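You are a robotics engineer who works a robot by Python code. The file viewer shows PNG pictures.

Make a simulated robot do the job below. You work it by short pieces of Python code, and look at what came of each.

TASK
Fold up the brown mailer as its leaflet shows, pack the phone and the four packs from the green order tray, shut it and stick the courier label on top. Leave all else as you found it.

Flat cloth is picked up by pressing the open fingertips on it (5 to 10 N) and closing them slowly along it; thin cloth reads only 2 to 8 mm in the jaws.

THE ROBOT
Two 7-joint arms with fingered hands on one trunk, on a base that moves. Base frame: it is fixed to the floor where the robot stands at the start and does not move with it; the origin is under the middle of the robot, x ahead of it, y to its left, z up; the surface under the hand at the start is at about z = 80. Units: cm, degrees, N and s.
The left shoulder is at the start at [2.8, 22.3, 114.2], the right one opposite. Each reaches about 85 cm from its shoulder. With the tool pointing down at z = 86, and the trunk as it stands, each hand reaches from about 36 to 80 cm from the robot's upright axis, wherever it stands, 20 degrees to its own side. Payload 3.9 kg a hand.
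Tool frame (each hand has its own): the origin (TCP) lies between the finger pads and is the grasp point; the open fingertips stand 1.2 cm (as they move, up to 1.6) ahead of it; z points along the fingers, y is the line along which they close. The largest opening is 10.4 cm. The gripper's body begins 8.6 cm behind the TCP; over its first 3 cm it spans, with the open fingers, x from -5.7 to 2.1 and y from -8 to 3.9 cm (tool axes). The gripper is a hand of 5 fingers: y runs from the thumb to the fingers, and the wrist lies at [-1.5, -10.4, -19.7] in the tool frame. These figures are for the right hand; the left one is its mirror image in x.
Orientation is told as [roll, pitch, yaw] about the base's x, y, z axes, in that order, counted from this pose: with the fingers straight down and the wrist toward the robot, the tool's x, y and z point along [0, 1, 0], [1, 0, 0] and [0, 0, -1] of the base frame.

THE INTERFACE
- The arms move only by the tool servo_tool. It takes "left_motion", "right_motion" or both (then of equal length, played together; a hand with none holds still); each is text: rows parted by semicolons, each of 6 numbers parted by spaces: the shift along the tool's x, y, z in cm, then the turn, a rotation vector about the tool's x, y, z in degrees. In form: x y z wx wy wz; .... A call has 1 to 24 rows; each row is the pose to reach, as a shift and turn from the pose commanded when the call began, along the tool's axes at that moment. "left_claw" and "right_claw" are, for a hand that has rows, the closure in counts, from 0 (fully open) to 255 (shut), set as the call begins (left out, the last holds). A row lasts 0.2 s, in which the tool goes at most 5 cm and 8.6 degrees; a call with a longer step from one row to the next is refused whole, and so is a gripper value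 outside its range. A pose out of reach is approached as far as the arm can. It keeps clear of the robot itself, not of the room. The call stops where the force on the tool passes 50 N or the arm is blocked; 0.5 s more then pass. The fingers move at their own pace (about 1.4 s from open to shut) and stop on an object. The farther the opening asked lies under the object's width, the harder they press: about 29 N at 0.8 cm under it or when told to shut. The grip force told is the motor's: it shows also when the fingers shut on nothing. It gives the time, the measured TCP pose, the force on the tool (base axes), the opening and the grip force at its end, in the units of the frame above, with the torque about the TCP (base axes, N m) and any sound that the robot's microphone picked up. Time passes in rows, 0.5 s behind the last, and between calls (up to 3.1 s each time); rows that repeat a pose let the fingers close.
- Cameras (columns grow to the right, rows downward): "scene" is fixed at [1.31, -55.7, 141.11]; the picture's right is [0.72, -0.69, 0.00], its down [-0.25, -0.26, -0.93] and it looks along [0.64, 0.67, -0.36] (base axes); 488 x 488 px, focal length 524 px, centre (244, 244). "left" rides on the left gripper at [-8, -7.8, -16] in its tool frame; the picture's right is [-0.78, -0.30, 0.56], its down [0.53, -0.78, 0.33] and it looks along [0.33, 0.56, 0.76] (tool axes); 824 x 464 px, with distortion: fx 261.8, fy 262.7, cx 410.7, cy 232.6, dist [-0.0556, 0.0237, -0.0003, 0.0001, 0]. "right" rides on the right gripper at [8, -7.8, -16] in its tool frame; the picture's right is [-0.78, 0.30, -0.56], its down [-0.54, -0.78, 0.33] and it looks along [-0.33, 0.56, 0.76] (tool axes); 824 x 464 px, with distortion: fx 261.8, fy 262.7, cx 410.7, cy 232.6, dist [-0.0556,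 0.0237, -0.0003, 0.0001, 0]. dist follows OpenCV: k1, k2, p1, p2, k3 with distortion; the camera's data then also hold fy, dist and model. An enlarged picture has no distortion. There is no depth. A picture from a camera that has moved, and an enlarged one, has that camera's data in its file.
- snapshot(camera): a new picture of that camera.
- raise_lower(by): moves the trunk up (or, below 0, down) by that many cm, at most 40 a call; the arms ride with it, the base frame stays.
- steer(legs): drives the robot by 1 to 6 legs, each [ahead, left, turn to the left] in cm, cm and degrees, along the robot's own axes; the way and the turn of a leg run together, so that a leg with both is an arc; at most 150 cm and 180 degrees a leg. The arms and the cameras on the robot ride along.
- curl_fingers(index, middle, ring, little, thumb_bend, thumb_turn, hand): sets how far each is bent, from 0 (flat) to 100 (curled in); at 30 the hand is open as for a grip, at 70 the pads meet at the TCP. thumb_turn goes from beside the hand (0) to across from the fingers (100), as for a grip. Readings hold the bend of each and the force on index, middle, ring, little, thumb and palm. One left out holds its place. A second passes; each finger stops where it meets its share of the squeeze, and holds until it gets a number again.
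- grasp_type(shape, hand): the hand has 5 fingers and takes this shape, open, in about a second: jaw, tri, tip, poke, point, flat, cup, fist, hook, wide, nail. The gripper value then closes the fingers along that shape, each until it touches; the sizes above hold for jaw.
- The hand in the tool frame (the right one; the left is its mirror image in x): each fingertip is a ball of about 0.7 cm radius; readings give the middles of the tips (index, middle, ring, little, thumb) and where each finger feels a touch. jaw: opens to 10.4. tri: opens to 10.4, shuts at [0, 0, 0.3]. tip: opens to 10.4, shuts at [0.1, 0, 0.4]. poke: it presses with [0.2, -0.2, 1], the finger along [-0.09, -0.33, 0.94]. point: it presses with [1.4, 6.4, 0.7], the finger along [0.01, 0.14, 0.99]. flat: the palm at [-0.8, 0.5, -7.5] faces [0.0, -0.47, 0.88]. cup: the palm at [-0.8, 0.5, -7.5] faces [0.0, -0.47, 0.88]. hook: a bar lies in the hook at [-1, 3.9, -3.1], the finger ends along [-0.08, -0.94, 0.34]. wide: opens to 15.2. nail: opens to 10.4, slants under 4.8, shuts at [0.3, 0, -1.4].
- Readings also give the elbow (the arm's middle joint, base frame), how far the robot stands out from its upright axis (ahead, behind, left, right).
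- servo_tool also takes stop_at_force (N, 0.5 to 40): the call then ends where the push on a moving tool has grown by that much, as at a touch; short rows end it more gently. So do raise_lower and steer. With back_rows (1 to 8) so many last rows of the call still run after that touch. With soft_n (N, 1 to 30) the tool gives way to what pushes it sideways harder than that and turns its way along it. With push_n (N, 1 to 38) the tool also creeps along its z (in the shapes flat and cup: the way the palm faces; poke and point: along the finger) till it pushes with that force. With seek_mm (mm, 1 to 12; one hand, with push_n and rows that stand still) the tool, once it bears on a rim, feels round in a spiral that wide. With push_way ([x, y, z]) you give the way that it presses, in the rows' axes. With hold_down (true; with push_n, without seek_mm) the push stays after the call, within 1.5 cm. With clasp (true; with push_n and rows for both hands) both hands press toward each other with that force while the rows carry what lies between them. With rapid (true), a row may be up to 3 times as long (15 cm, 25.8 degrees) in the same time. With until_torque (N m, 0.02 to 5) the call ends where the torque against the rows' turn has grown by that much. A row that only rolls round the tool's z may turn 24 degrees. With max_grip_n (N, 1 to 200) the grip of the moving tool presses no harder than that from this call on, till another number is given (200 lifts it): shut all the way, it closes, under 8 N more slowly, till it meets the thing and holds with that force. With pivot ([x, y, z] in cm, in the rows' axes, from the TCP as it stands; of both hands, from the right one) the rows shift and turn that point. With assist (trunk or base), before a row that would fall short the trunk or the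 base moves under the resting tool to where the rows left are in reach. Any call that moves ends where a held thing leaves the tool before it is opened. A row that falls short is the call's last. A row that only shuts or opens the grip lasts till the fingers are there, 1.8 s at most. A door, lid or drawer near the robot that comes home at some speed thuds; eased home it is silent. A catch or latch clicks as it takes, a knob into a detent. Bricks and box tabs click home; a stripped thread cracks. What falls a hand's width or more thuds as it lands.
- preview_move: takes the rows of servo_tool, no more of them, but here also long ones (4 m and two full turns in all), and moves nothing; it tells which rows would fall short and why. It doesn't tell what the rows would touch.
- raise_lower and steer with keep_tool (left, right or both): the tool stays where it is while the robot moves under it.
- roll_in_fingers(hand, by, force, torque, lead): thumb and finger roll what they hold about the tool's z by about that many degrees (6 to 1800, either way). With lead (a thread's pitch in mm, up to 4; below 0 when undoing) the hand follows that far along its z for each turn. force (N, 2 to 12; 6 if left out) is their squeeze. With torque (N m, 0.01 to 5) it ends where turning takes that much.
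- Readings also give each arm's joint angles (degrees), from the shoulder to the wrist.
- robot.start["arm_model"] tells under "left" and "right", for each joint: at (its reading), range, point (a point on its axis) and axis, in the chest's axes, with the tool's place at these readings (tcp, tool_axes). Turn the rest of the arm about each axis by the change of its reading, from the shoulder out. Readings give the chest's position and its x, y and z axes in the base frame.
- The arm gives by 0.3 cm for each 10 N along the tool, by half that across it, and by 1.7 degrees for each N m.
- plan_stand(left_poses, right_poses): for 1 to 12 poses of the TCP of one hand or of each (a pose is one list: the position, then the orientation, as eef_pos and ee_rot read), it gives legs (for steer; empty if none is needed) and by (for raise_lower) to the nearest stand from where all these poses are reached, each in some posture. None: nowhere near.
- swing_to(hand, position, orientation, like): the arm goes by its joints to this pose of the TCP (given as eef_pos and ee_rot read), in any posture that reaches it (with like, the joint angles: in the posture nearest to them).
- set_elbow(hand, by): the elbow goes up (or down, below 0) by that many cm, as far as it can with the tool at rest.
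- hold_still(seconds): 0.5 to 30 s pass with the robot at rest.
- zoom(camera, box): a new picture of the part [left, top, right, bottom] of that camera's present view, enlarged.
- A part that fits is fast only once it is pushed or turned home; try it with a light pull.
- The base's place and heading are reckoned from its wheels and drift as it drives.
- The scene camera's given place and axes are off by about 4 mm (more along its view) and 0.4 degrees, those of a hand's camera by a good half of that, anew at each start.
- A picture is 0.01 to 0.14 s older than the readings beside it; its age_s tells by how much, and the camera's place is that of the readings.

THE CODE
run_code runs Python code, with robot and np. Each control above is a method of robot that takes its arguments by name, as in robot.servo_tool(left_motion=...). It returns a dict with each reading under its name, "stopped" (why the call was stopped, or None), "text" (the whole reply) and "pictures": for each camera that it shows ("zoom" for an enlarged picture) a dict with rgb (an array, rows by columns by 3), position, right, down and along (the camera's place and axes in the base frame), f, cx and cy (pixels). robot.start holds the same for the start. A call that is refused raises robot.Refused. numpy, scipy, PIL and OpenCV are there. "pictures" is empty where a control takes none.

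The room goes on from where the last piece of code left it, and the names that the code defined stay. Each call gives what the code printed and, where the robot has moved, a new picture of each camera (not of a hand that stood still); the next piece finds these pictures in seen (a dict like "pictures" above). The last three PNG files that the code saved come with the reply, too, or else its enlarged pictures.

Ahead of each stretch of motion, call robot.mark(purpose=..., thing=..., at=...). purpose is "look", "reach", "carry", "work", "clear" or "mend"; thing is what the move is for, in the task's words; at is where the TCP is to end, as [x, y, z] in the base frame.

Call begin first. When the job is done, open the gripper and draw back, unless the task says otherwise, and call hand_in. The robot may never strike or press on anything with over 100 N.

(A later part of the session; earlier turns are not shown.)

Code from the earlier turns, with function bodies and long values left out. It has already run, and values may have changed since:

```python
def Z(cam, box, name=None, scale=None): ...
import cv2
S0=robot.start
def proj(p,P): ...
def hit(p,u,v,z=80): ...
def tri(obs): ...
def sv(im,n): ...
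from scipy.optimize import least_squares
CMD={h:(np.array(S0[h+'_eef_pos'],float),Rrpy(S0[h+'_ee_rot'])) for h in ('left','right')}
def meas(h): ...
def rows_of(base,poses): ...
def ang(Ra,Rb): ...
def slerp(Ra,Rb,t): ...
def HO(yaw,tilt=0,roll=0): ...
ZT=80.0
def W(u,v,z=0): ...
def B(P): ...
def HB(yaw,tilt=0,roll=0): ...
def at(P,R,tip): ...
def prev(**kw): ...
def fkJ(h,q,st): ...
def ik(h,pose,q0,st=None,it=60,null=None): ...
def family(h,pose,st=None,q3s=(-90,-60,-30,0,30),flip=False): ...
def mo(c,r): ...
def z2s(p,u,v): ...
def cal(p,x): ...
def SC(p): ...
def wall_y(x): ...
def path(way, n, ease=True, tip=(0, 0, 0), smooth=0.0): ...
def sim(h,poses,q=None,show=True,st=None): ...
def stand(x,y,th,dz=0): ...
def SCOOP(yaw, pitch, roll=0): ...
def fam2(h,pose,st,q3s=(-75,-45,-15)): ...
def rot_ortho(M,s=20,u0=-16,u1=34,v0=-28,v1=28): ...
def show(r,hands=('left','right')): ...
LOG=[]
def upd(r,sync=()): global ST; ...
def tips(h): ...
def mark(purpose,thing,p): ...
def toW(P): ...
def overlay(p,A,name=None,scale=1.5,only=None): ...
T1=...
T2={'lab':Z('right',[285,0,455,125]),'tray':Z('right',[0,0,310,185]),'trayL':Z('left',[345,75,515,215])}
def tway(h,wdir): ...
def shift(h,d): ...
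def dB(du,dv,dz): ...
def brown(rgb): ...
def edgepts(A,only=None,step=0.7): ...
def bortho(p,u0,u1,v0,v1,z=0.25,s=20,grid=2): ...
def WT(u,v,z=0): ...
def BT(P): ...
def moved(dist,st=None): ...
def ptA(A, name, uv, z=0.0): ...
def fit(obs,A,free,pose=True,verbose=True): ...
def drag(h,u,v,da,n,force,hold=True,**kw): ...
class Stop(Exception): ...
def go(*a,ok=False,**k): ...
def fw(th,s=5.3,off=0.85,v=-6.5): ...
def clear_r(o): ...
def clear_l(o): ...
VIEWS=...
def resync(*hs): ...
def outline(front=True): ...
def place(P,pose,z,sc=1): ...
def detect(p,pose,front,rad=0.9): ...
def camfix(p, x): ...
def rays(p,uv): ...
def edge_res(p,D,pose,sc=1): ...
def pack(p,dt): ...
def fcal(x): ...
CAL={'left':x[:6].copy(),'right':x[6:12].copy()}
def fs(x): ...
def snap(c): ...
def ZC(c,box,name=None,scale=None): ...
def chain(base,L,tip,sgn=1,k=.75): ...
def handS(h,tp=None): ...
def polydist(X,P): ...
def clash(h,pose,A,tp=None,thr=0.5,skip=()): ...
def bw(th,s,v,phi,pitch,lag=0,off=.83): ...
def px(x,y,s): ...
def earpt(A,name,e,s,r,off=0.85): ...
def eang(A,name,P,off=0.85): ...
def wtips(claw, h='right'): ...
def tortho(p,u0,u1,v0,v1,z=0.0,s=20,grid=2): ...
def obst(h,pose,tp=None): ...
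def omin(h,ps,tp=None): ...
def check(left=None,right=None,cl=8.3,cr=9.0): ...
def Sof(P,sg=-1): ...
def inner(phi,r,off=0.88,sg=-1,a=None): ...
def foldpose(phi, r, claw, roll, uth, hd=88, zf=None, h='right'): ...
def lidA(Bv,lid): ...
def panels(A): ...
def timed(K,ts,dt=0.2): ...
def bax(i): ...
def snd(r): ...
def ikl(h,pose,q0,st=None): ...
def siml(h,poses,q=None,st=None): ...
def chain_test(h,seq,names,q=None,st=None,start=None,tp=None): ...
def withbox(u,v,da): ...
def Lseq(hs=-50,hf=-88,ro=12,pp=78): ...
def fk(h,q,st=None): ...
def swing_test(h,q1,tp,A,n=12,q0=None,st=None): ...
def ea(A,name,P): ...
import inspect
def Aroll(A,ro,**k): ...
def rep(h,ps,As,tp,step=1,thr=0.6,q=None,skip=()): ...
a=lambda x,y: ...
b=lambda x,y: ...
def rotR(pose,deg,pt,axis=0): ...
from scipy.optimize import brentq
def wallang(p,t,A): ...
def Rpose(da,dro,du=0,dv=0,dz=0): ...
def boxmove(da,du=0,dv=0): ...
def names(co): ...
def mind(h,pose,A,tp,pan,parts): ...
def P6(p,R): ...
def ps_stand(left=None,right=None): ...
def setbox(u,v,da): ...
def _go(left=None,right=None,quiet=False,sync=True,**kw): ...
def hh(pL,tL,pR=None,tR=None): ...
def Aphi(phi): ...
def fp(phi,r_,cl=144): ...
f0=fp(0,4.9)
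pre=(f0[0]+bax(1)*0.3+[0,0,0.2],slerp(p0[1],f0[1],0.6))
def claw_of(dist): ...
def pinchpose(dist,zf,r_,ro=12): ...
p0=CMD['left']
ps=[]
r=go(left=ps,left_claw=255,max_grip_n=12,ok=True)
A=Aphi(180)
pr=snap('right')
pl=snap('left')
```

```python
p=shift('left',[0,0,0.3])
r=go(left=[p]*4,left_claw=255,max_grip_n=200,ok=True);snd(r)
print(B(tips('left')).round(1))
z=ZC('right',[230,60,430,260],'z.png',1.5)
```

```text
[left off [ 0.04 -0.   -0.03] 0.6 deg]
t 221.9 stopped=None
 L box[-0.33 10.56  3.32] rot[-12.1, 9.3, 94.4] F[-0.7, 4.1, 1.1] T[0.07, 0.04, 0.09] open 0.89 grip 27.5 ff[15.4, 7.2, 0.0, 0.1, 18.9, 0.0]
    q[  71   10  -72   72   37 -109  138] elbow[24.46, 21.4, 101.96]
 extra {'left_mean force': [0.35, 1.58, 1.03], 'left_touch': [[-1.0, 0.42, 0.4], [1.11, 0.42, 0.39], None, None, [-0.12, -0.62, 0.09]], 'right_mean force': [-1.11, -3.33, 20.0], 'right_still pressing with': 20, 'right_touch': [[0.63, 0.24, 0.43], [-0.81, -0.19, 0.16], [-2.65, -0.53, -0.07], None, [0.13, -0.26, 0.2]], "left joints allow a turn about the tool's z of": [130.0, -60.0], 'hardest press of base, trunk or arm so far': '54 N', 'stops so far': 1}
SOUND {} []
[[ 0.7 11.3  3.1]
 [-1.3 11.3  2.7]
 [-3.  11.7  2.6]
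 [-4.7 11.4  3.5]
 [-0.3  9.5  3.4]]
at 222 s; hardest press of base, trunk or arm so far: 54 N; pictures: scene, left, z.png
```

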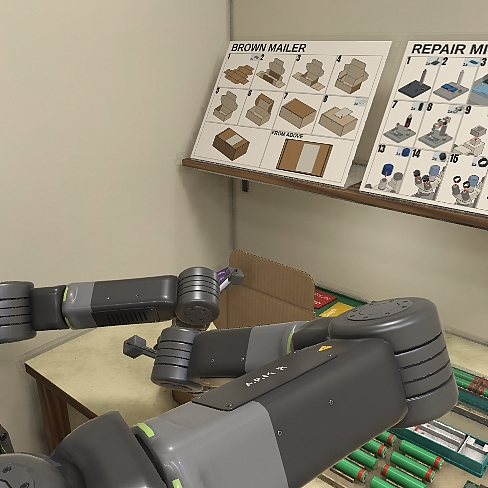

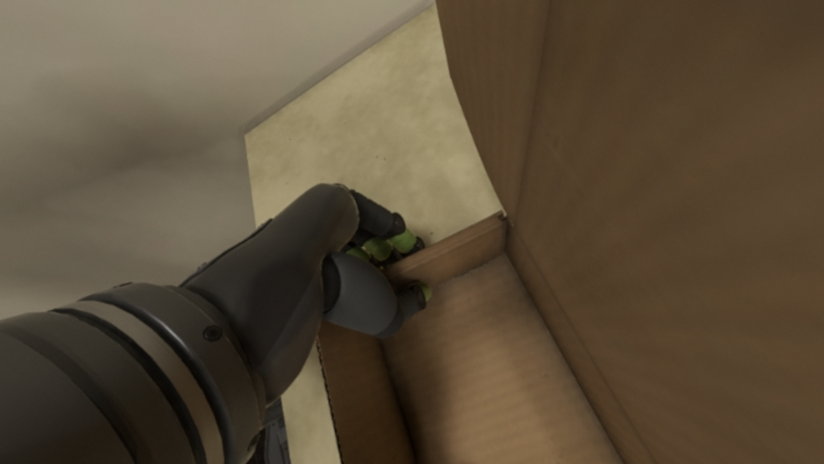

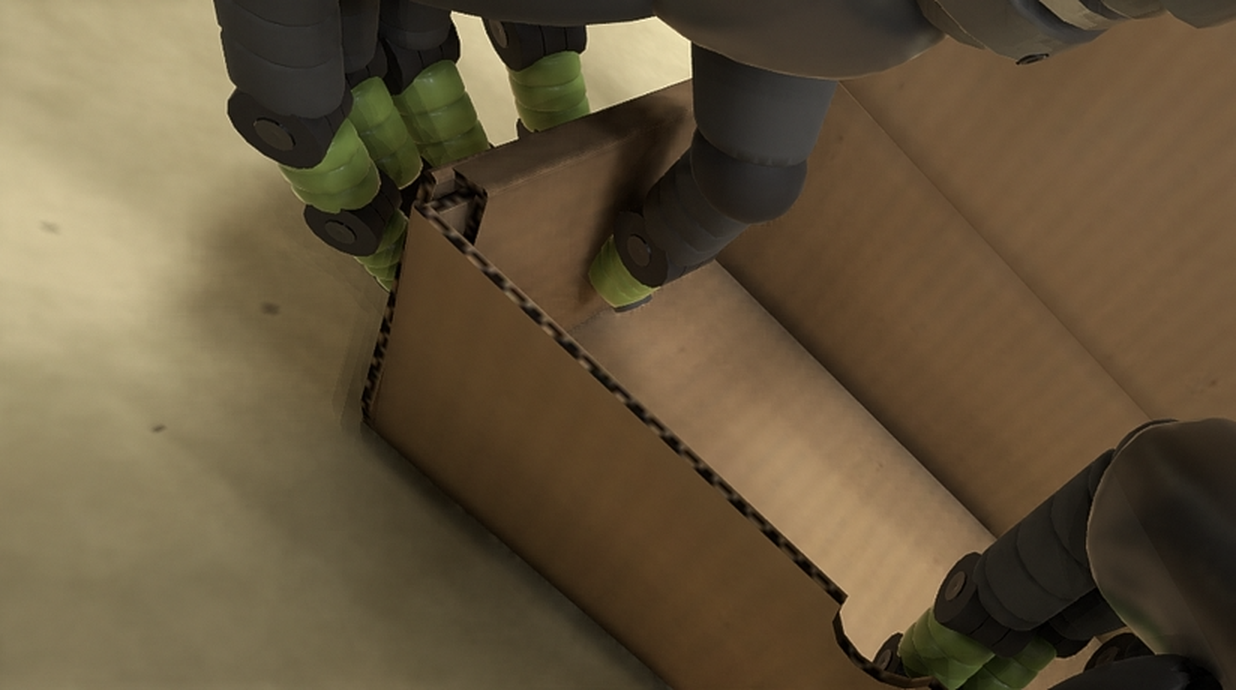

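```python
r=go(left=[CMD['left']]*7,push_n=28,push_way=tway('left',[0,0,-1]),ok=True);snd(r)
print(B(tips('left')).round(1))
z=ZC('right',[230,60,430,260],'z.png',1.5)
```

```text
[left resynced; off by [ 0.14  0.23 -0.27]]
t 223.5 stopped=None
 L box[-0.21 10.79  3.08] rot[-13.0, 9.1, 94.2] F[-3.7, 4.9, 27.8] T[0.08, 0.01, 0.0] open 0.72 grip 29.3 ff[20.4, 10.1, 0.9, 1.0, 27.5, 0.0]
    q[  70   10  -72   72   36 -108  138] elbow[24.48, 21.54, 101.61]
 extra {'left_mean force': [-1.22, 4.82, 20.46], 'left_touch': [[-0.8, 0.28, 0.41], [0.99, 0.46, 0.32], [2.73, 0.46, -0.03], [4.19, 0.24, -1.16], [-0.09, -0.65, 0.13]], 'right_mean force': [1.55, -2.7, 18.88], 'right_still pressing with': 20, 'right_touch': [[0.48, 0.2, 0.42], [-0.82, -0.07, 0.28], [-2.58, -0.51, -0.09], None, [0.08, -0.27, 0.21]], "left joints allow a turn about the tool's z of": [130.0, -70.0], 'heard': 'click, click', 'hardest press of base, trunk or arm so far': '54 N', 'stops so far': 1}
SOUND {'heard': 'click, click'} ['heard: click, click']
[[ 0.6 11.5  2.8]
 [-1.1 11.5  2.5]
 [-2.8 11.6  2.4]
 [-4.6 11.6  3.3]
 [-0.2  9.7  3.2]]
at 224 s; hardest press of base, trunk or arm so far: 54 N; pictures: scene, z.png
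```

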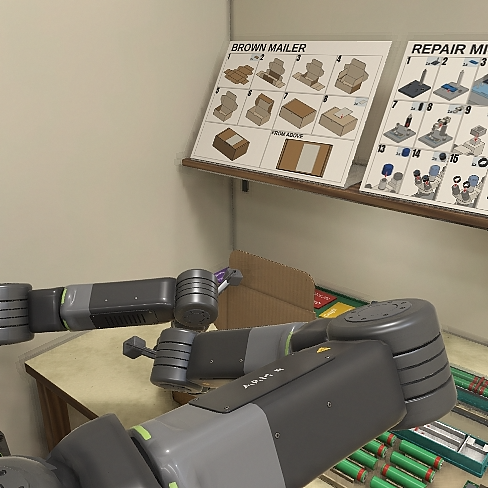

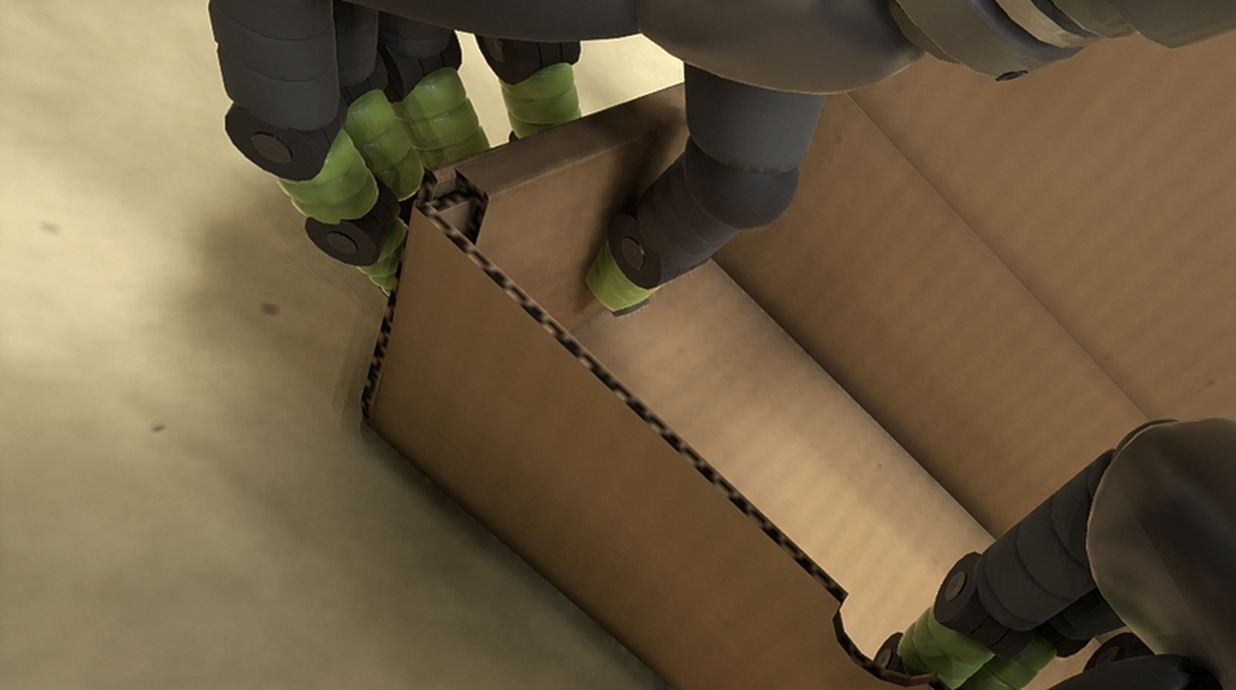

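```python
A.update(SL=90,aL=90,bL=90,eBL=90,eFL=90)
for x in (66,70,74,78,82,86,90,94,98,102):
    print(x,ps_stand([((x,22,82),HO(5,0))]))
for y in (-60,-90,-120):
    print('side',y,ps_stand(right=[((-10,y,100),HO(-90,0))]))
print('back',ps_stand(right=[((-110,-20,100),HO(180,0))]))
print(robot.start['arm_model']['left'])
```

```text
66 legs: [[7.5, 0.0, 0.0]] by: -10.0
70 legs: [[7.5, 0.0, 0.0]] by: -20.0
74 legs: [[15.0, 7.5, 0.0]] by: -10.0
78 legs: [[15.0, 7.5, 0.0], [0.0, 0.0, -15.0]] by: -10.0
82 legs: [[15.0, 7.5, 0.0], [0.0, 0.0, -15.0]] by: -20.0
86 legs: [[15.0, 7.5, 0.0], [0.0, 0.0, -30.0]] by: -20.0
90 legs: [[15.0, 7.5, 0.0], [0.0, 0.0, -30.0]] by: -20.0
94 legs: [[15.0, 7.5, 0.0], [0.0, 0.0, -30.0]] by: -20.0
98 legs: [[15.0, 7.5, 0.0], [0.0, 0.0, -30.0]] by: -20.0
102 legs: None by: None
side -60 legs: [] by: 0.0
side -90 legs: [] by: 0.0
side -120 legs: [[-22.5, -15.0, 0.0]] by: 0.0
back legs: [[-52.5, 22.5, 0.0]] by: 0.0
{'at': [61.25, 22.47, -13.16, 101.36, 28.29, -115.22, 18.14], 'range': [[-66.0, 170.0], [-23.0, 147.0], [-147.0, 147.0], [2.0, 144.0], [-164.0, 164.0], [-115.0, 115.0], [-172.0, 172.0]], 'point': [[3.8, 15.35, 0.05], [3.8, 22.3, 0.05], [11.77, 26.06, -4.3], [31.46, 34.4, -12.84], [36.87, 32.35, -4.83], [44.54, 26.56, 13.35], [48.13, 26.55, 9.18]], 'axis': [[0.0, -1.0, 0.0], [0.4795, 0.0, 0.8775], [-0.8109, -0.3822, 0.4431], [0.2174, -0.8998, -0.3783], [-0.3729, 0.2816, -0.8841], [-0.236, -0.9503, -0.2031], [-0.6529, 0.0003, 0.7574]], 'slides': [False, False, False, False, False, False, False], 'tcp': [56.25, 25.05, -5.65], 'tool_axes': [[0.0002, 1.0, -0.0002], [0.9978, -0.0002, 0.0656], [0.0656, -0.0002, -0.9978]]}
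at 224 s; hardest press of base, trunk or arm so far: 54 N; pictures: scene
```

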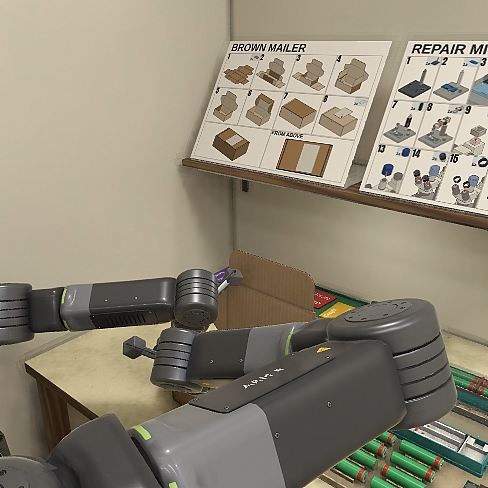

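```python
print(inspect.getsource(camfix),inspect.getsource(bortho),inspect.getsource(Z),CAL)
for nm_,Dd in (('T1',T1),('T2',T2)):
    for k_,v_ in Dd.items(): print(nm_,k_,type(v_),np.round(v_['position'],1) if isinstance(v_,dict) else '',round(v_['f']) if isinstance(v_,dict) else '',v_['rgb'].shape)
sv(T2['tray']['rgb'],'t1.png');sv(T2['trayL']['rgb'],'t2.png');sv(T1['L']['rgb'],'t3.png')
```

```text
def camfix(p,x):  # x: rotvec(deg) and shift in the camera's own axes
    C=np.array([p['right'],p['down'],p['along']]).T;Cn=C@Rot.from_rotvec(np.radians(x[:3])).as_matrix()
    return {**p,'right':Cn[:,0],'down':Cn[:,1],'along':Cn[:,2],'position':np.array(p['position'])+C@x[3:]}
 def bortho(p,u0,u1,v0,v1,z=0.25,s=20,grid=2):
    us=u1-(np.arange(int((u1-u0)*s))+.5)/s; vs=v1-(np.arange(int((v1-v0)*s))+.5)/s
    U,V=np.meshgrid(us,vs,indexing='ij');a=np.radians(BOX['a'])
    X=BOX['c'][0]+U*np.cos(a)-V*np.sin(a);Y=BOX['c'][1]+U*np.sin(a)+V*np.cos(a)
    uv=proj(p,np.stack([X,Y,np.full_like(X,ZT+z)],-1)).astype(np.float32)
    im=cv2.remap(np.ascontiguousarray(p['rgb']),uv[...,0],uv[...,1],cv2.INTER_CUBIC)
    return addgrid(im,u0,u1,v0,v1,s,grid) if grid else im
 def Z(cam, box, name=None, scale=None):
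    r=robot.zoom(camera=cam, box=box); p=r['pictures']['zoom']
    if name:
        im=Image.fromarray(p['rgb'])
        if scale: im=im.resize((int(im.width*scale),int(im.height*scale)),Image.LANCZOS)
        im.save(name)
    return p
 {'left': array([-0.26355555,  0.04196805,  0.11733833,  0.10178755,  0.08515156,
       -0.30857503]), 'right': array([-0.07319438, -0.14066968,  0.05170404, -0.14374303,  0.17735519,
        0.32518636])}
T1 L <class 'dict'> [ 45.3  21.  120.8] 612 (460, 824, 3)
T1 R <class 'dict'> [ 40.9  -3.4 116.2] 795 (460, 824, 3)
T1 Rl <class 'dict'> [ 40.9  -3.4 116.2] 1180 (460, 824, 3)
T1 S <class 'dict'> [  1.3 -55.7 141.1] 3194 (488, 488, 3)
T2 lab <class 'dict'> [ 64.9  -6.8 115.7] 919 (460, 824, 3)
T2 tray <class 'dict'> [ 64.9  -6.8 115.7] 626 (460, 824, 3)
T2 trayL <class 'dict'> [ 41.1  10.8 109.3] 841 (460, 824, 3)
at 224 s; hardest press of base, trunk or arm so far: 54 N; pictures: t1.png, t2.png, t3.png
```

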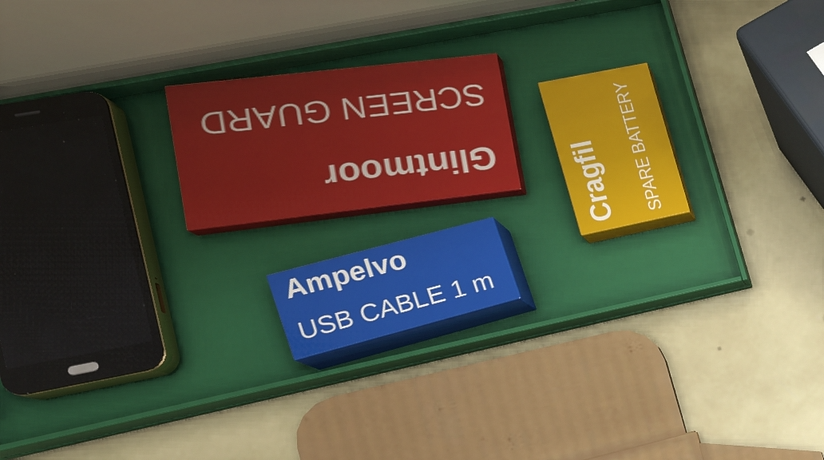

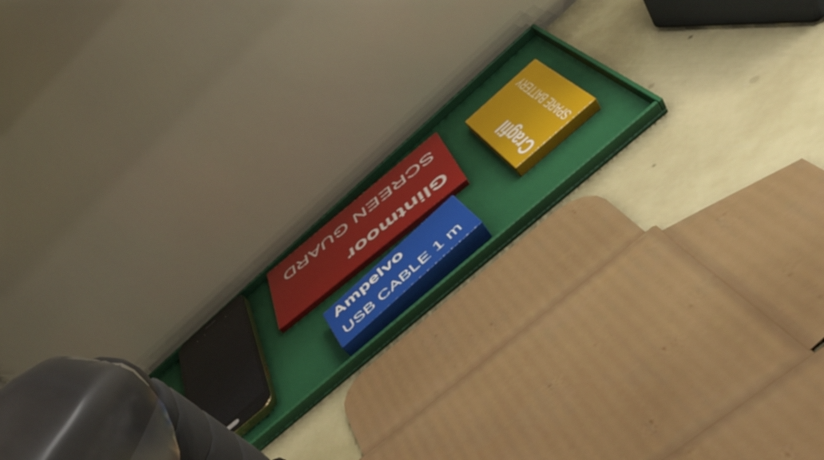

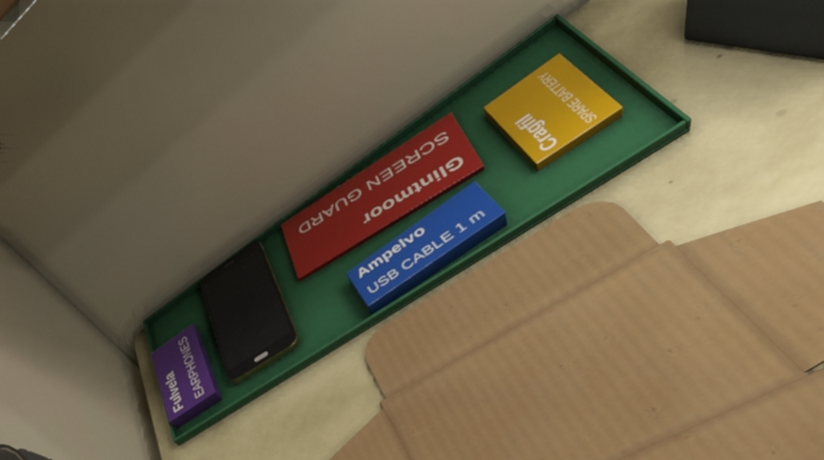

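```python
c1=camfix(T2['tray'],CAL['right']);c2=camfix(T2['trayL'],CAL['left']);c3=camfix(T1['L'],CAL['left'])
def corner(x,k,top=True,zf=0.2):
    # x: u,v (table frame), yaw, size along u, size along v, top height ; k: FL FR NR NL
    su,sv_={'FL':(1,1),'FR':(1,-1),'NR':(-1,-1),'NL':(-1,1)}[k];an=np.radians(x[2]);du,dv=su*x[3]/2,sv_*x[4]/2
    return WT(x[0]+du*np.cos(an)-dv*np.sin(an),x[1]+du*np.sin(an)+dv*np.cos(an),x[5] if top else zf)
def cub(obs,x0,fix=(),name='',zf=0.2):
    x0=np.array(x0,float);fr_=[i for i in range(6) if i not in fix]
    def f(y):
        x=x0.copy();x[fr_]=y
        return np.concatenate([(proj(p,corner(x,k.upper(),k.isupper(),zf))-np.array(uv))/p['f']*np.linalg.norm(corner(x,k.upper())-p['position']) for p,k,uv in obs])
    s=least_squares(f,x0[fr_]);x=x0.copy();x[fr_]=s.x
    print(name,x.round(2),'res',np.linalg.norm(s.fun.reshape(-1,2),axis=1).round(2));return x
K4=['FL','FR','NR','NL']
def ob(p,pts): return [(p,k,uv) for k,uv in zip(K4,pts) if uv is not None]
IT={}
IT['red']=cub(ob(c1,[(164,86),(498,54),(521,189),(187,232)])+ob(c3,[(280,225),(452,114),(485,165),(298,277)])+ob(c2,[(265,274),(436,133),(469,180),(280,330)]),[45,3,0,7.8,15.8,0.7],name='red')
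IT['blue']=cub(ob(c1,[(267,274),(495,218),(520,297),(295,361)])+ob(c3,[(347,270),(476,182),(507,214),(367,307)])+ob(c2,[(323,313),(453,195),(483,223),(340,346)]),[37,2,0,4.5,11,2],name='blue')
IT['yellow']=cub(ob(c1,[(538,82),(647,63),(688,211),(581,235)])+ob(c3,[(485,110),(558,54),(623,111),(537,163)])+ob(c2,[(466,121),(535,59),(598,100),(519,170)]),[42,-10,0,8.8,5.8,1.2],name='yellow')
IT['tray']=cub(ob(c3,[(143,321),(558,15),(690,121),(176,438)])+ob(c2,[None,(533,25),(663,99),None])+ob(c1,[None,None,(746,279),None]),[41,5,0,20,42,1.2],name='tray')
for nm_,k,uv in (('red','NR',(526,194)),('blue','NR',(536,309)),('yellow','NR',(695,219)),('tray','NR',(752,288))):
    P=corner(IT[nm_],k);zs_=np.linspace(-1,3,401);e=[np.linalg.norm(proj(c1,np.r_[P[:2],ZT+zz])-uv) for zz in zs_];e0=proj(c1,P);print(nm_,'bottom z',zs_[np.argmin(e)].round(2),round(min(e),1),e0.round())
print([(i,v[0],v[1],v[2]['position'].round() if hasattr(v[2]['position'],'round') else np.round(v[2]['position'])) for i,v in enumerate(VIEWS)][-32:])
```

```text
red [44.83  2.74 -4.98  7.71 15.97  0.64] res [0.1  0.04 0.18 0.1  0.1  0.14 0.11 0.2  0.07 0.21 0.33 0.25]
blue [35.97  1.79  2.33  4.58 10.92  1.45] res [0.07 0.02 0.28 0.1  0.23 0.05 0.11 0.13 0.15 0.13 0.18 0.04]
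yellow [ 41.39 -10.13  -0.     8.78   5.68   0.84] res [0.2  0.08 0.28 0.21 0.22 0.13 0.2  0.18 0.21 0.2  0.3  0.36]
tray [41.45  5.95 -0.16 17.12 41.71  0.67] res [0.16 0.09 0.03 0.19 0.11 0.2  0.16]
red bottom z 0.38 0.6 [523. 190.]
blue bottom z 0.42 1.1 [522. 300.]
yellow bottom z 0.35 0.1 [691. 213.]
tray bottom z -0.19 1.8 [748. 279.]
[(41, 'left', 3, array([ 39.,   6., 120.])), (42, 'right', 3, array([ 58.,  -7., 101.])), (43, 'left', 3, array([ 48.,  24., 102.])), (44, 'left', 3, array([ 43.,  17., 102.])), (45, 'left', 3, array([ 43.,  17., 102.])), (46, 'right', 3, array([ 58.,  -7., 101.])), (47, 'left', 3, array([ 46.,  17., 102.])), (48, 'left', 3, array([ 48.,  12., 101.])), (49, 'left', 3, array([ 50.,  30., 106.])), (50, 'left', 3, array([ 42.,  38., 100.])), (51, 'left', 3, array([57., 30., 97.])), (52, 'left', 3, array([ 59.,  30., 102.])), (53, 'right', 3, array([ 56.,  -6., 101.])), (54, 'left', 3, array([ 51.,  37., 100.])), (55, 'right', 3, array([ 55.,  -2., 100.])), (56, 'left', 3, array([45., 36., 99.])), (57, 'right', 3, array([ 54.,  -3., 100.])), (58, 'left', 3, array([45., 36., 99.])), (59, 'right', 3, array([ 41.,   8., 105.])), (60, 'left', 3, array([45., 36., 99.])), (61, 'right', 3, array([39.,  7., 99.])), (62, 'left', 3, array([44., 37., 99.])), (63, 'right', 3, array([36.,  1., 99.])), (64, 'left', 3, array([44., 37., 99.])), (65, 'right', 3, array([36.,  1., 99.])), (66, 'left', 3, array([44., 37., 99.])), (67, 'right', 3, array([36.,  1., 99.])), (68, 'left', 3, array([58., 29., 97.])), (69, 'right', 3, array([36.,  1., 99.])), (70, 'left', 3, array([ 57.,  14., 104.])), (71, 'right', 3, array([36.,  1., 99.])), (72, 'left', 3, array([ 57.,   4., 102.]))]
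at 224 s; hardest press of base, trunk or arm so far: 54 N; pictures: none, as the robot has not moved
```

```python
sv(cv2.resize(S0['pictures']['scene']['rgb'],None,fx=2,fy=2,interpolation=cv2.INTER_CUBIC),'s0.png')
im=VIEWS[68][2]['rgb'];im2=VIEWS[58][2]['rgb']
g=lambda im:np.clip(255*(im/255.)**0.55,0,255).astype(np.uint8)
sv(cv2.resize(g(im2),None,fx=1.5,fy=1.5,interpolation=cv2.INTER_CUBIC),'v58.png')
# contact sheet of all stored hand views
sh=[cv2.resize(g(v[2]['rgb']),(309,174)) for v in VIEWS[:40]]
for i,s in enumerate(sh): cv2.putText(s,str(i),(3,14),0,.5,(255,255,0),1)
sv(np.vstack([np.hstack(sh[i:i+5]) for i in range(0,40,5)]),'sheet.png')
```

```text
at 224 s; hardest press of base, trunk or arm so far: 54 N; pictures: s0.png, v58.png, sheet.png
```

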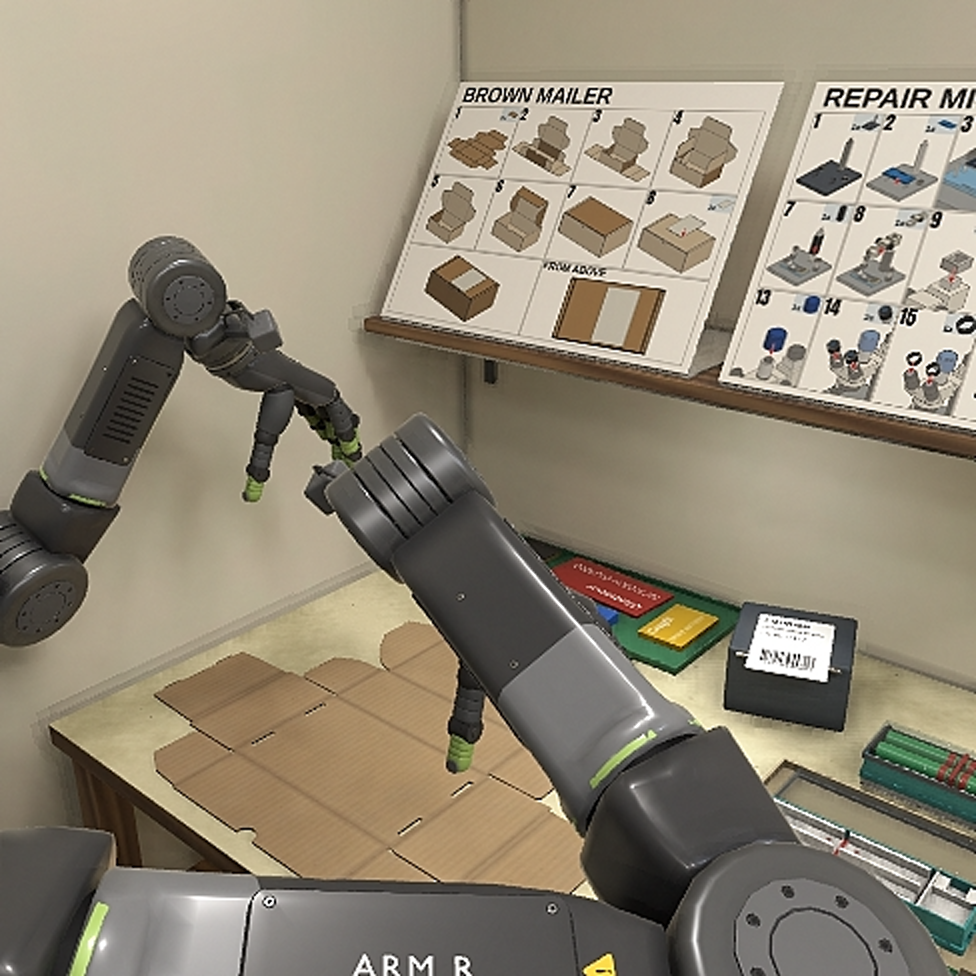

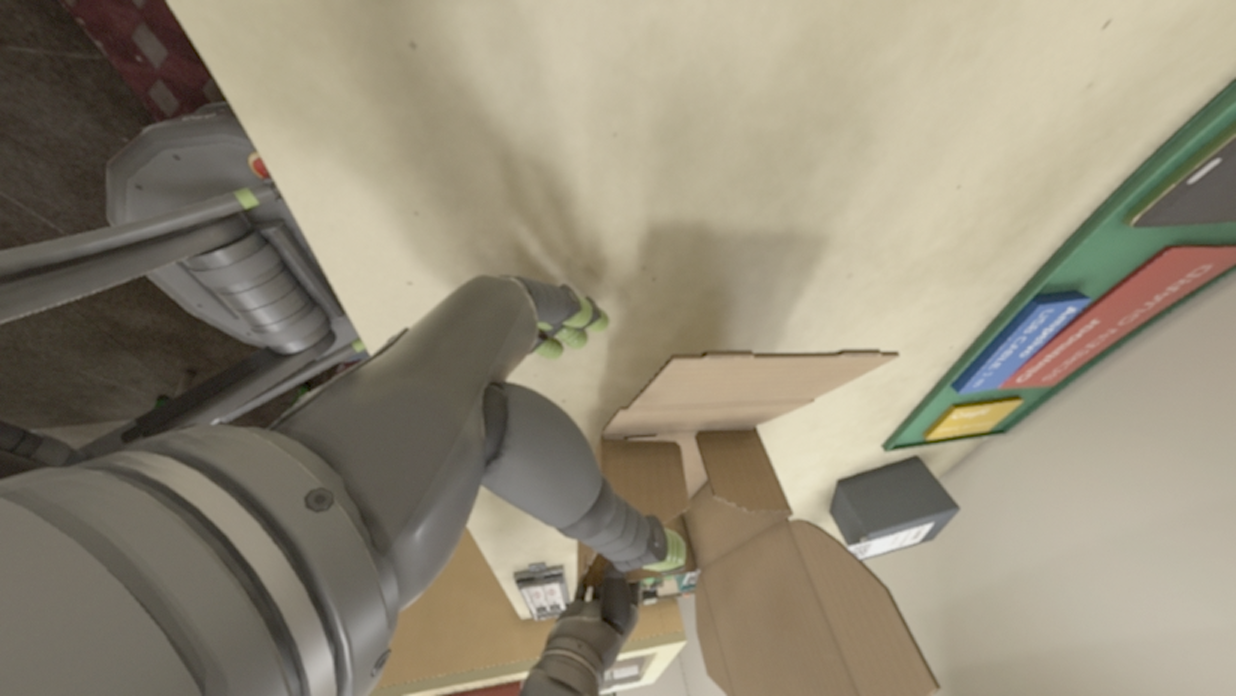

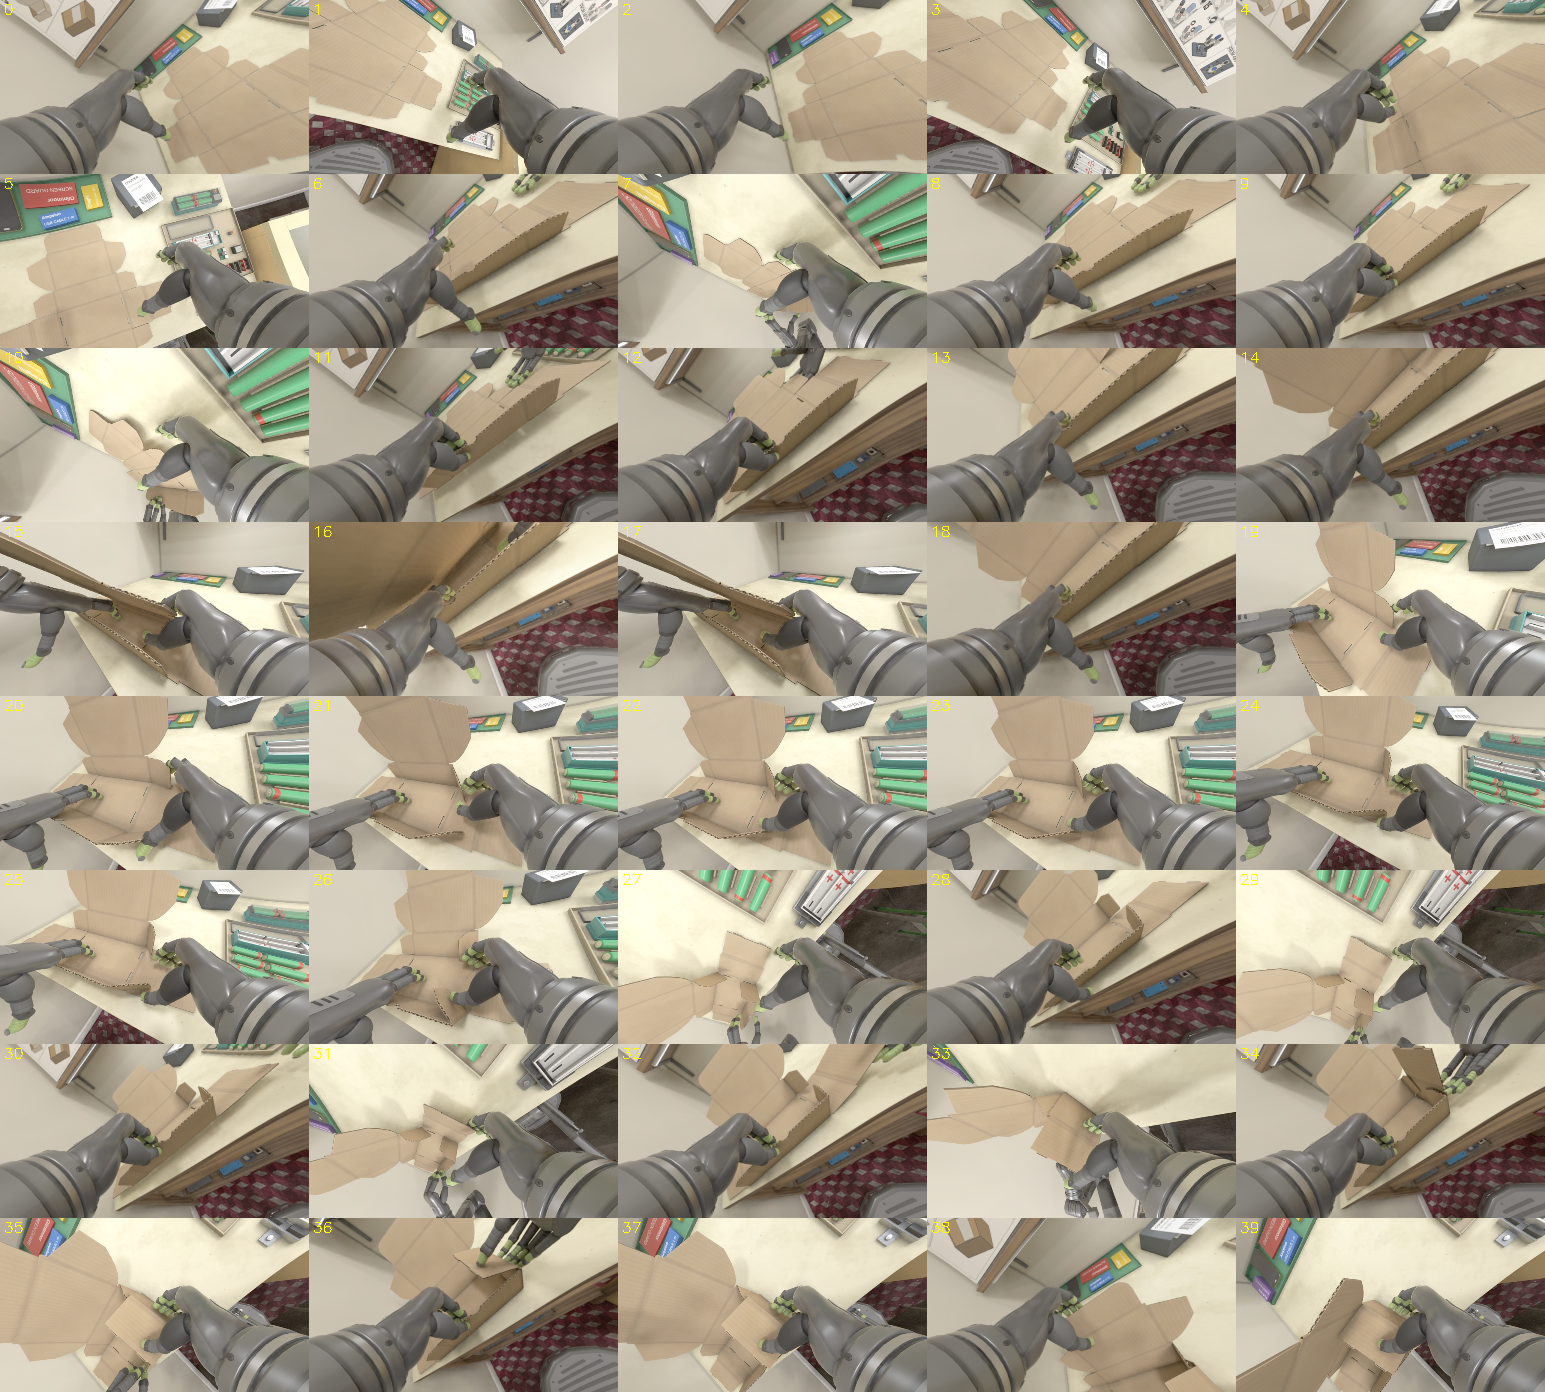

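```python
for i in (12,14,3):
    p=VIEWS[i][2];print(i,VIEWS[i][1],np.round(p['position'],1),BT(np.array(p['position'])).round(1))
    sv(cv2.resize(g(p['rgb']),None,fx=1.5,fy=1.5,interpolation=cv2.INTER_CUBIC),'v%d.png'%i)
print([(i,l['robot x, y, heading']) for i,l in enumerate(LOG) if 'robot x, y, heading' in l and (i==0 or l['robot x, y, heading']!=LOG[i-1].get('robot x, y, heading'))][:30])
```

```text
12 3 [26.4  5.7 99.1] [-25.   -4.8  19.1]
14 3 [30.3  3.2 95.6] [-21.4  -7.7  15.5]
3 1 [ 40.9  -3.4 116.2] [-11.5 -15.2  36.2]
[(0, [2.87, -5.89, 12.8]), (1, [2.91, -5.92, 12.7]), (2, [5.35, -9.51, 12.9]), (3, [5.35, -9.5, 12.9]), (5, [5.34, -9.5, 12.9]), (6, [5.35, -9.5, 12.9]), (8, [5.34, -9.5, 12.9]), (9, [5.35, -9.5, 12.9]), (11, [5.34, -9.5, 12.9]), (12, [-2.23, -10.77, 12.6]), (13, [-2.24, -10.77, 12.6]), (14, [-2.23, -10.77, 12.6]), (17, [-2.24, -10.77, 12.6]), (18, [-2.23, -10.77, 12.6]), (30, [-2.23, -10.76, 12.6]), (31, [-2.23, -10.77, 12.6]), (50, [-2.23, -10.78, 12.6]), (51, [-2.23, -10.77, 12.6]), (68, [-2.24, -10.77, 12.6]), (69, [-2.23, -10.77, 12.6]), (72, [-2.23, -10.76, 12.6]), (73, [-2.23, -10.77, 12.6]), (76, [-2.23, -10.76, 12.6]), (78, [-2.23, -10.77, 12.6]), (86, [-2.23, -10.76, 12.6]), (87, [-2.23, -10.77, 12.6]), (89, [-2.23, -10.76, 12.6]), (90, [-2.23, -10.77, 12.6])]
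at 224 s; hardest press of base, trunk or arm so far: 54 N; pictures: v12.png, v14.png, v3.png
```

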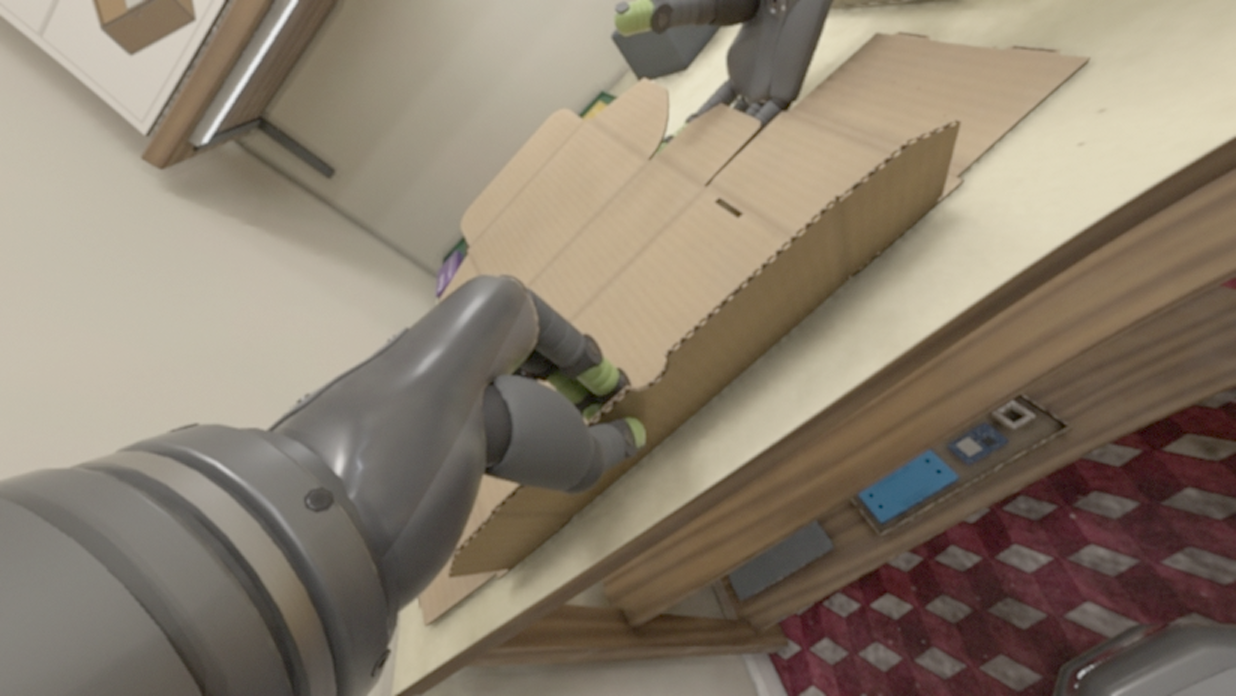

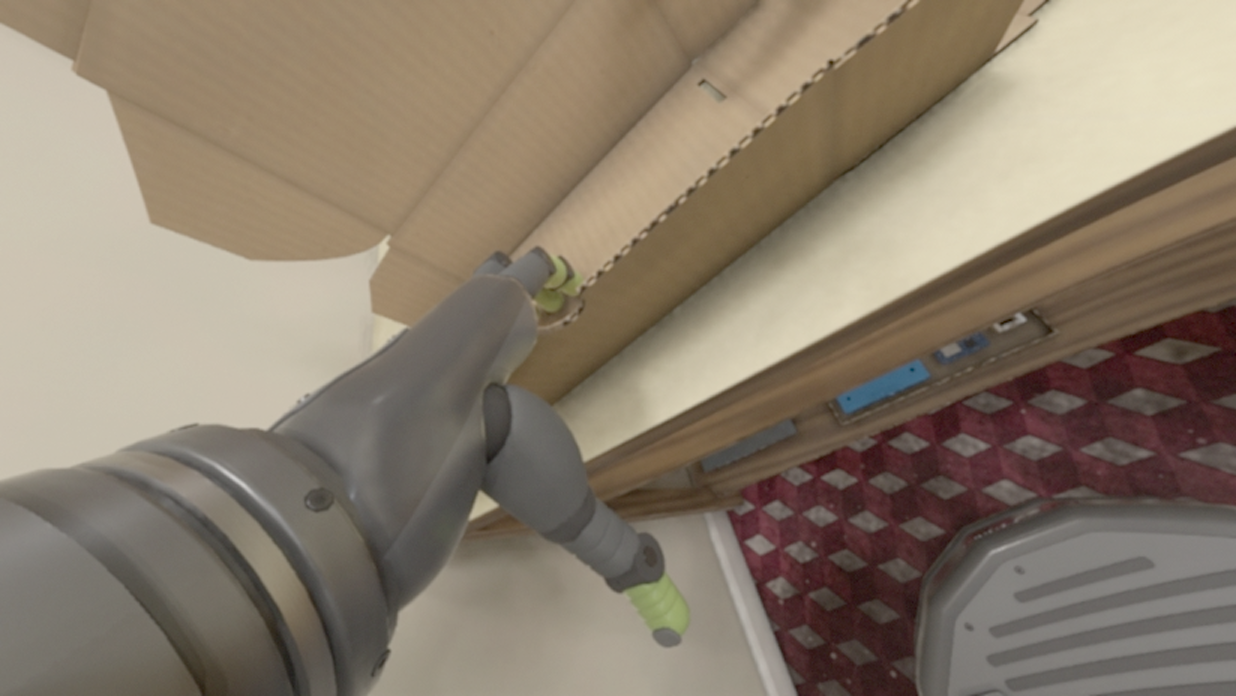

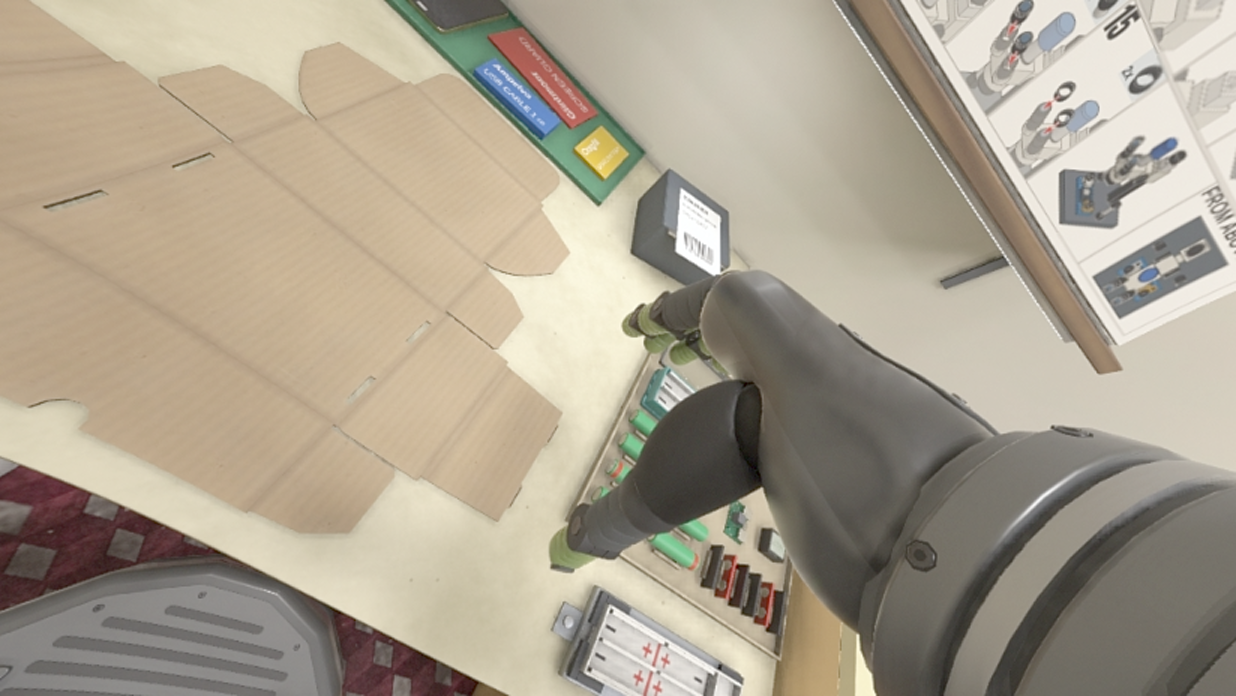

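```python
p12=camfix(VIEWS[12][2],CAL['left']);p14=camfix(VIEWS[14][2],CAL['left']);p3=camfix(VIEWS[3][2],CAL['right'])
print('foot',BT(hit(p12,*a(783,650),0)).round(1),BT(hit(p12,*a(783,632),0)).round(1),BT(hit(p14,*a(742,503),0)).round(1))
X,e=tri([(p12,*a(880,535)),(p14,*a(841,424))]);print('tray corner',BT(X).round(1),X[2],e)
X,e=tri([(p12,*a(1068,427)),(p14,*a(1056,332))]);print('tray corner',BT(X).round(1),X[2],e)
for zz in (15,20,25,30): print(zz,[BT(hit(p12,*a(*q),zz)).round(1)[:2] for q in ((757,632),(1000,489),(1230,388))])
def RB(P,pose): 
    an=np.radians(pose[2]);d=P[:2]-np.array(pose[:2]);return np.array([d[0]*np.cos(an)+d[1]*np.sin(an),-d[0]*np.sin(an)+d[1]*np.cos(an)])
for zz in (12,18):
    print('base',zz,[RB(hit(p14,*a(*q),zz),(-2.23,-10.77,12.6)).round(0) for q in ((1230,504),(1100,497),(1030,502),(962,528),(922,580),(915,680))])
p58=camfix(VIEWS[58][2],CAL['left'])
print('rear',[RB(hit(p58,*a(*q),15),(-2.23,-10.77,12.6)).round(0) for q in ((225,103),(148,126),(108,160),(107,215),(165,290),(240,345))])
```

```text
foot [-14.8  26.6 -80. ] [-12.2  24.8 -80. ] [-14.4  25.  -80. ]
tray corner [ -9.5  -3.2 -62.9] 17.067578538761115 [0.16, 0.16]
tray corner [-10.1 -33.2 -59.4] 20.593940510350958 [0.31, 0.31]
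15 [array([-12.5,  24.7]), array([-11.6, -21.7]), array([-12.7, -49.3])]
20 [array([-13.2,  23. ]), array([-12.4, -20.7]), array([-13.5, -46.7])]
25 [array([-14. ,  21.2]), array([-13.2, -19.7]), array([-14.2, -44. ])]
30 [array([-14.7,  19.4]), array([-14. , -18.7]), array([-15. , -41.4])]
base 12 [array([ 20., -19.]), array([ 24., -11.]), array([26., -5.]), array([26.,  5.]), array([22., 14.]), array([12., 24.])]
base 18 [array([ 21., -17.]), array([ 24., -10.]), array([26., -4.]), array([27.,  5.]), array([23., 14.]), array([13., 22.])]
rear [array([ 2., 26.]), array([-11.,  24.]), array([-21.,  20.]), array([-30.,  12.]), array([-34.,  -5.]), array([-32., -22.])]
at 224 s; hardest press of base, trunk or arm so far: 54 N; pictures: none, as the robot has not moved
```

```python
p43=camfix(VIEWS[43][2],CAL['left']);p47=camfix(VIEWS[47][2],CAL['left']);p44=camfix(VIEWS[44][2],CAL['left'])
ims=[tortho(p,28,54,-18,32,zz,s=24,grid=2) for p,zz in ((c3,1.2),(p43,1.2))]
sv(np.vstack(ims),'o1.png')
sv(cv2.resize(VIEWS[43][2]['rgb'][40:150,100:300],None,fx=6,fy=6,interpolation=cv2.INTER_CUBIC),'o2.png')
sv(cv2.resize(T1['L']['rgb'][220:460,110:330],None,fx=4,fy=4,interpolation=cv2.INTER_CUBIC),'o3.png')
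for cl in (83,110,135,160,185):
    t=wtips(cl,'left');nm,P,r_=handS('left',t);low=P[:,2]>-7.0
    print(cl,'open',round(t[0][1]-t[4][1]-1.55,1),'y span below 7 cm',round((P[low,1]-r_[low]).min(),1),round((P[low,1]+r_[low]).max(),1),[(k,P[[i for i in range(len(nm)) if nm[i]==k][0]].round(1).tolist()) for k in ('middleM','middle','thumbM','thumb')])
```

```text
83 open 10.4 y span below 7 cm -6.8 7.2 [('middleM', [1.1, 6.1, -4.1]), ('middle', [1.1, 6.4, -1.5]), ('thumbM', [-0.0, -4.0, -5.0]), ('thumb', [-0.0, -5.2, -1.9])]
110 open 8.8 y span below 7 cm -6.0 6.7 [('middleM', [1.1, 5.9, -4.0]), ('middle', [1.1, 5.9, -1.4]), ('thumbM', [0.0, -4.4, -5.2]), ('thumb', [0.0, -5.1, -1.9])]
135 open 7.3 y span below 7 cm -5.7 6.5 [('middleM', [1.1, 5.6, -3.9]), ('middle', [1.1, 5.4, -1.2]), ('thumbM', [0.0, -4.4, -5.3]), ('thumb', [0.1, -4.7, -1.9])]
160 open 5.8 y span below 7 cm -5.4 6.2 [('middleM', [1.1, 5.3, -3.7]), ('middle', [1.1, 4.8, -1.1]), ('thumbM', [0.0, -4.3, -5.2]), ('thumb', [0.1, -4.3, -1.8])]
185 open 4.2 y span below 7 cm -5.2 5.8 [('middleM', [1.1, 4.9, -3.5]), ('middle', [1.1, 4.2, -1.0]), ('thumbM', [0.0, -4.1, -5.1]), ('thumb', [0.0, -3.8, -1.7])]
at 224 s; hardest press of base, trunk or arm so far: 54 N; pictures: o1.png, o2.png, o3.png
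```

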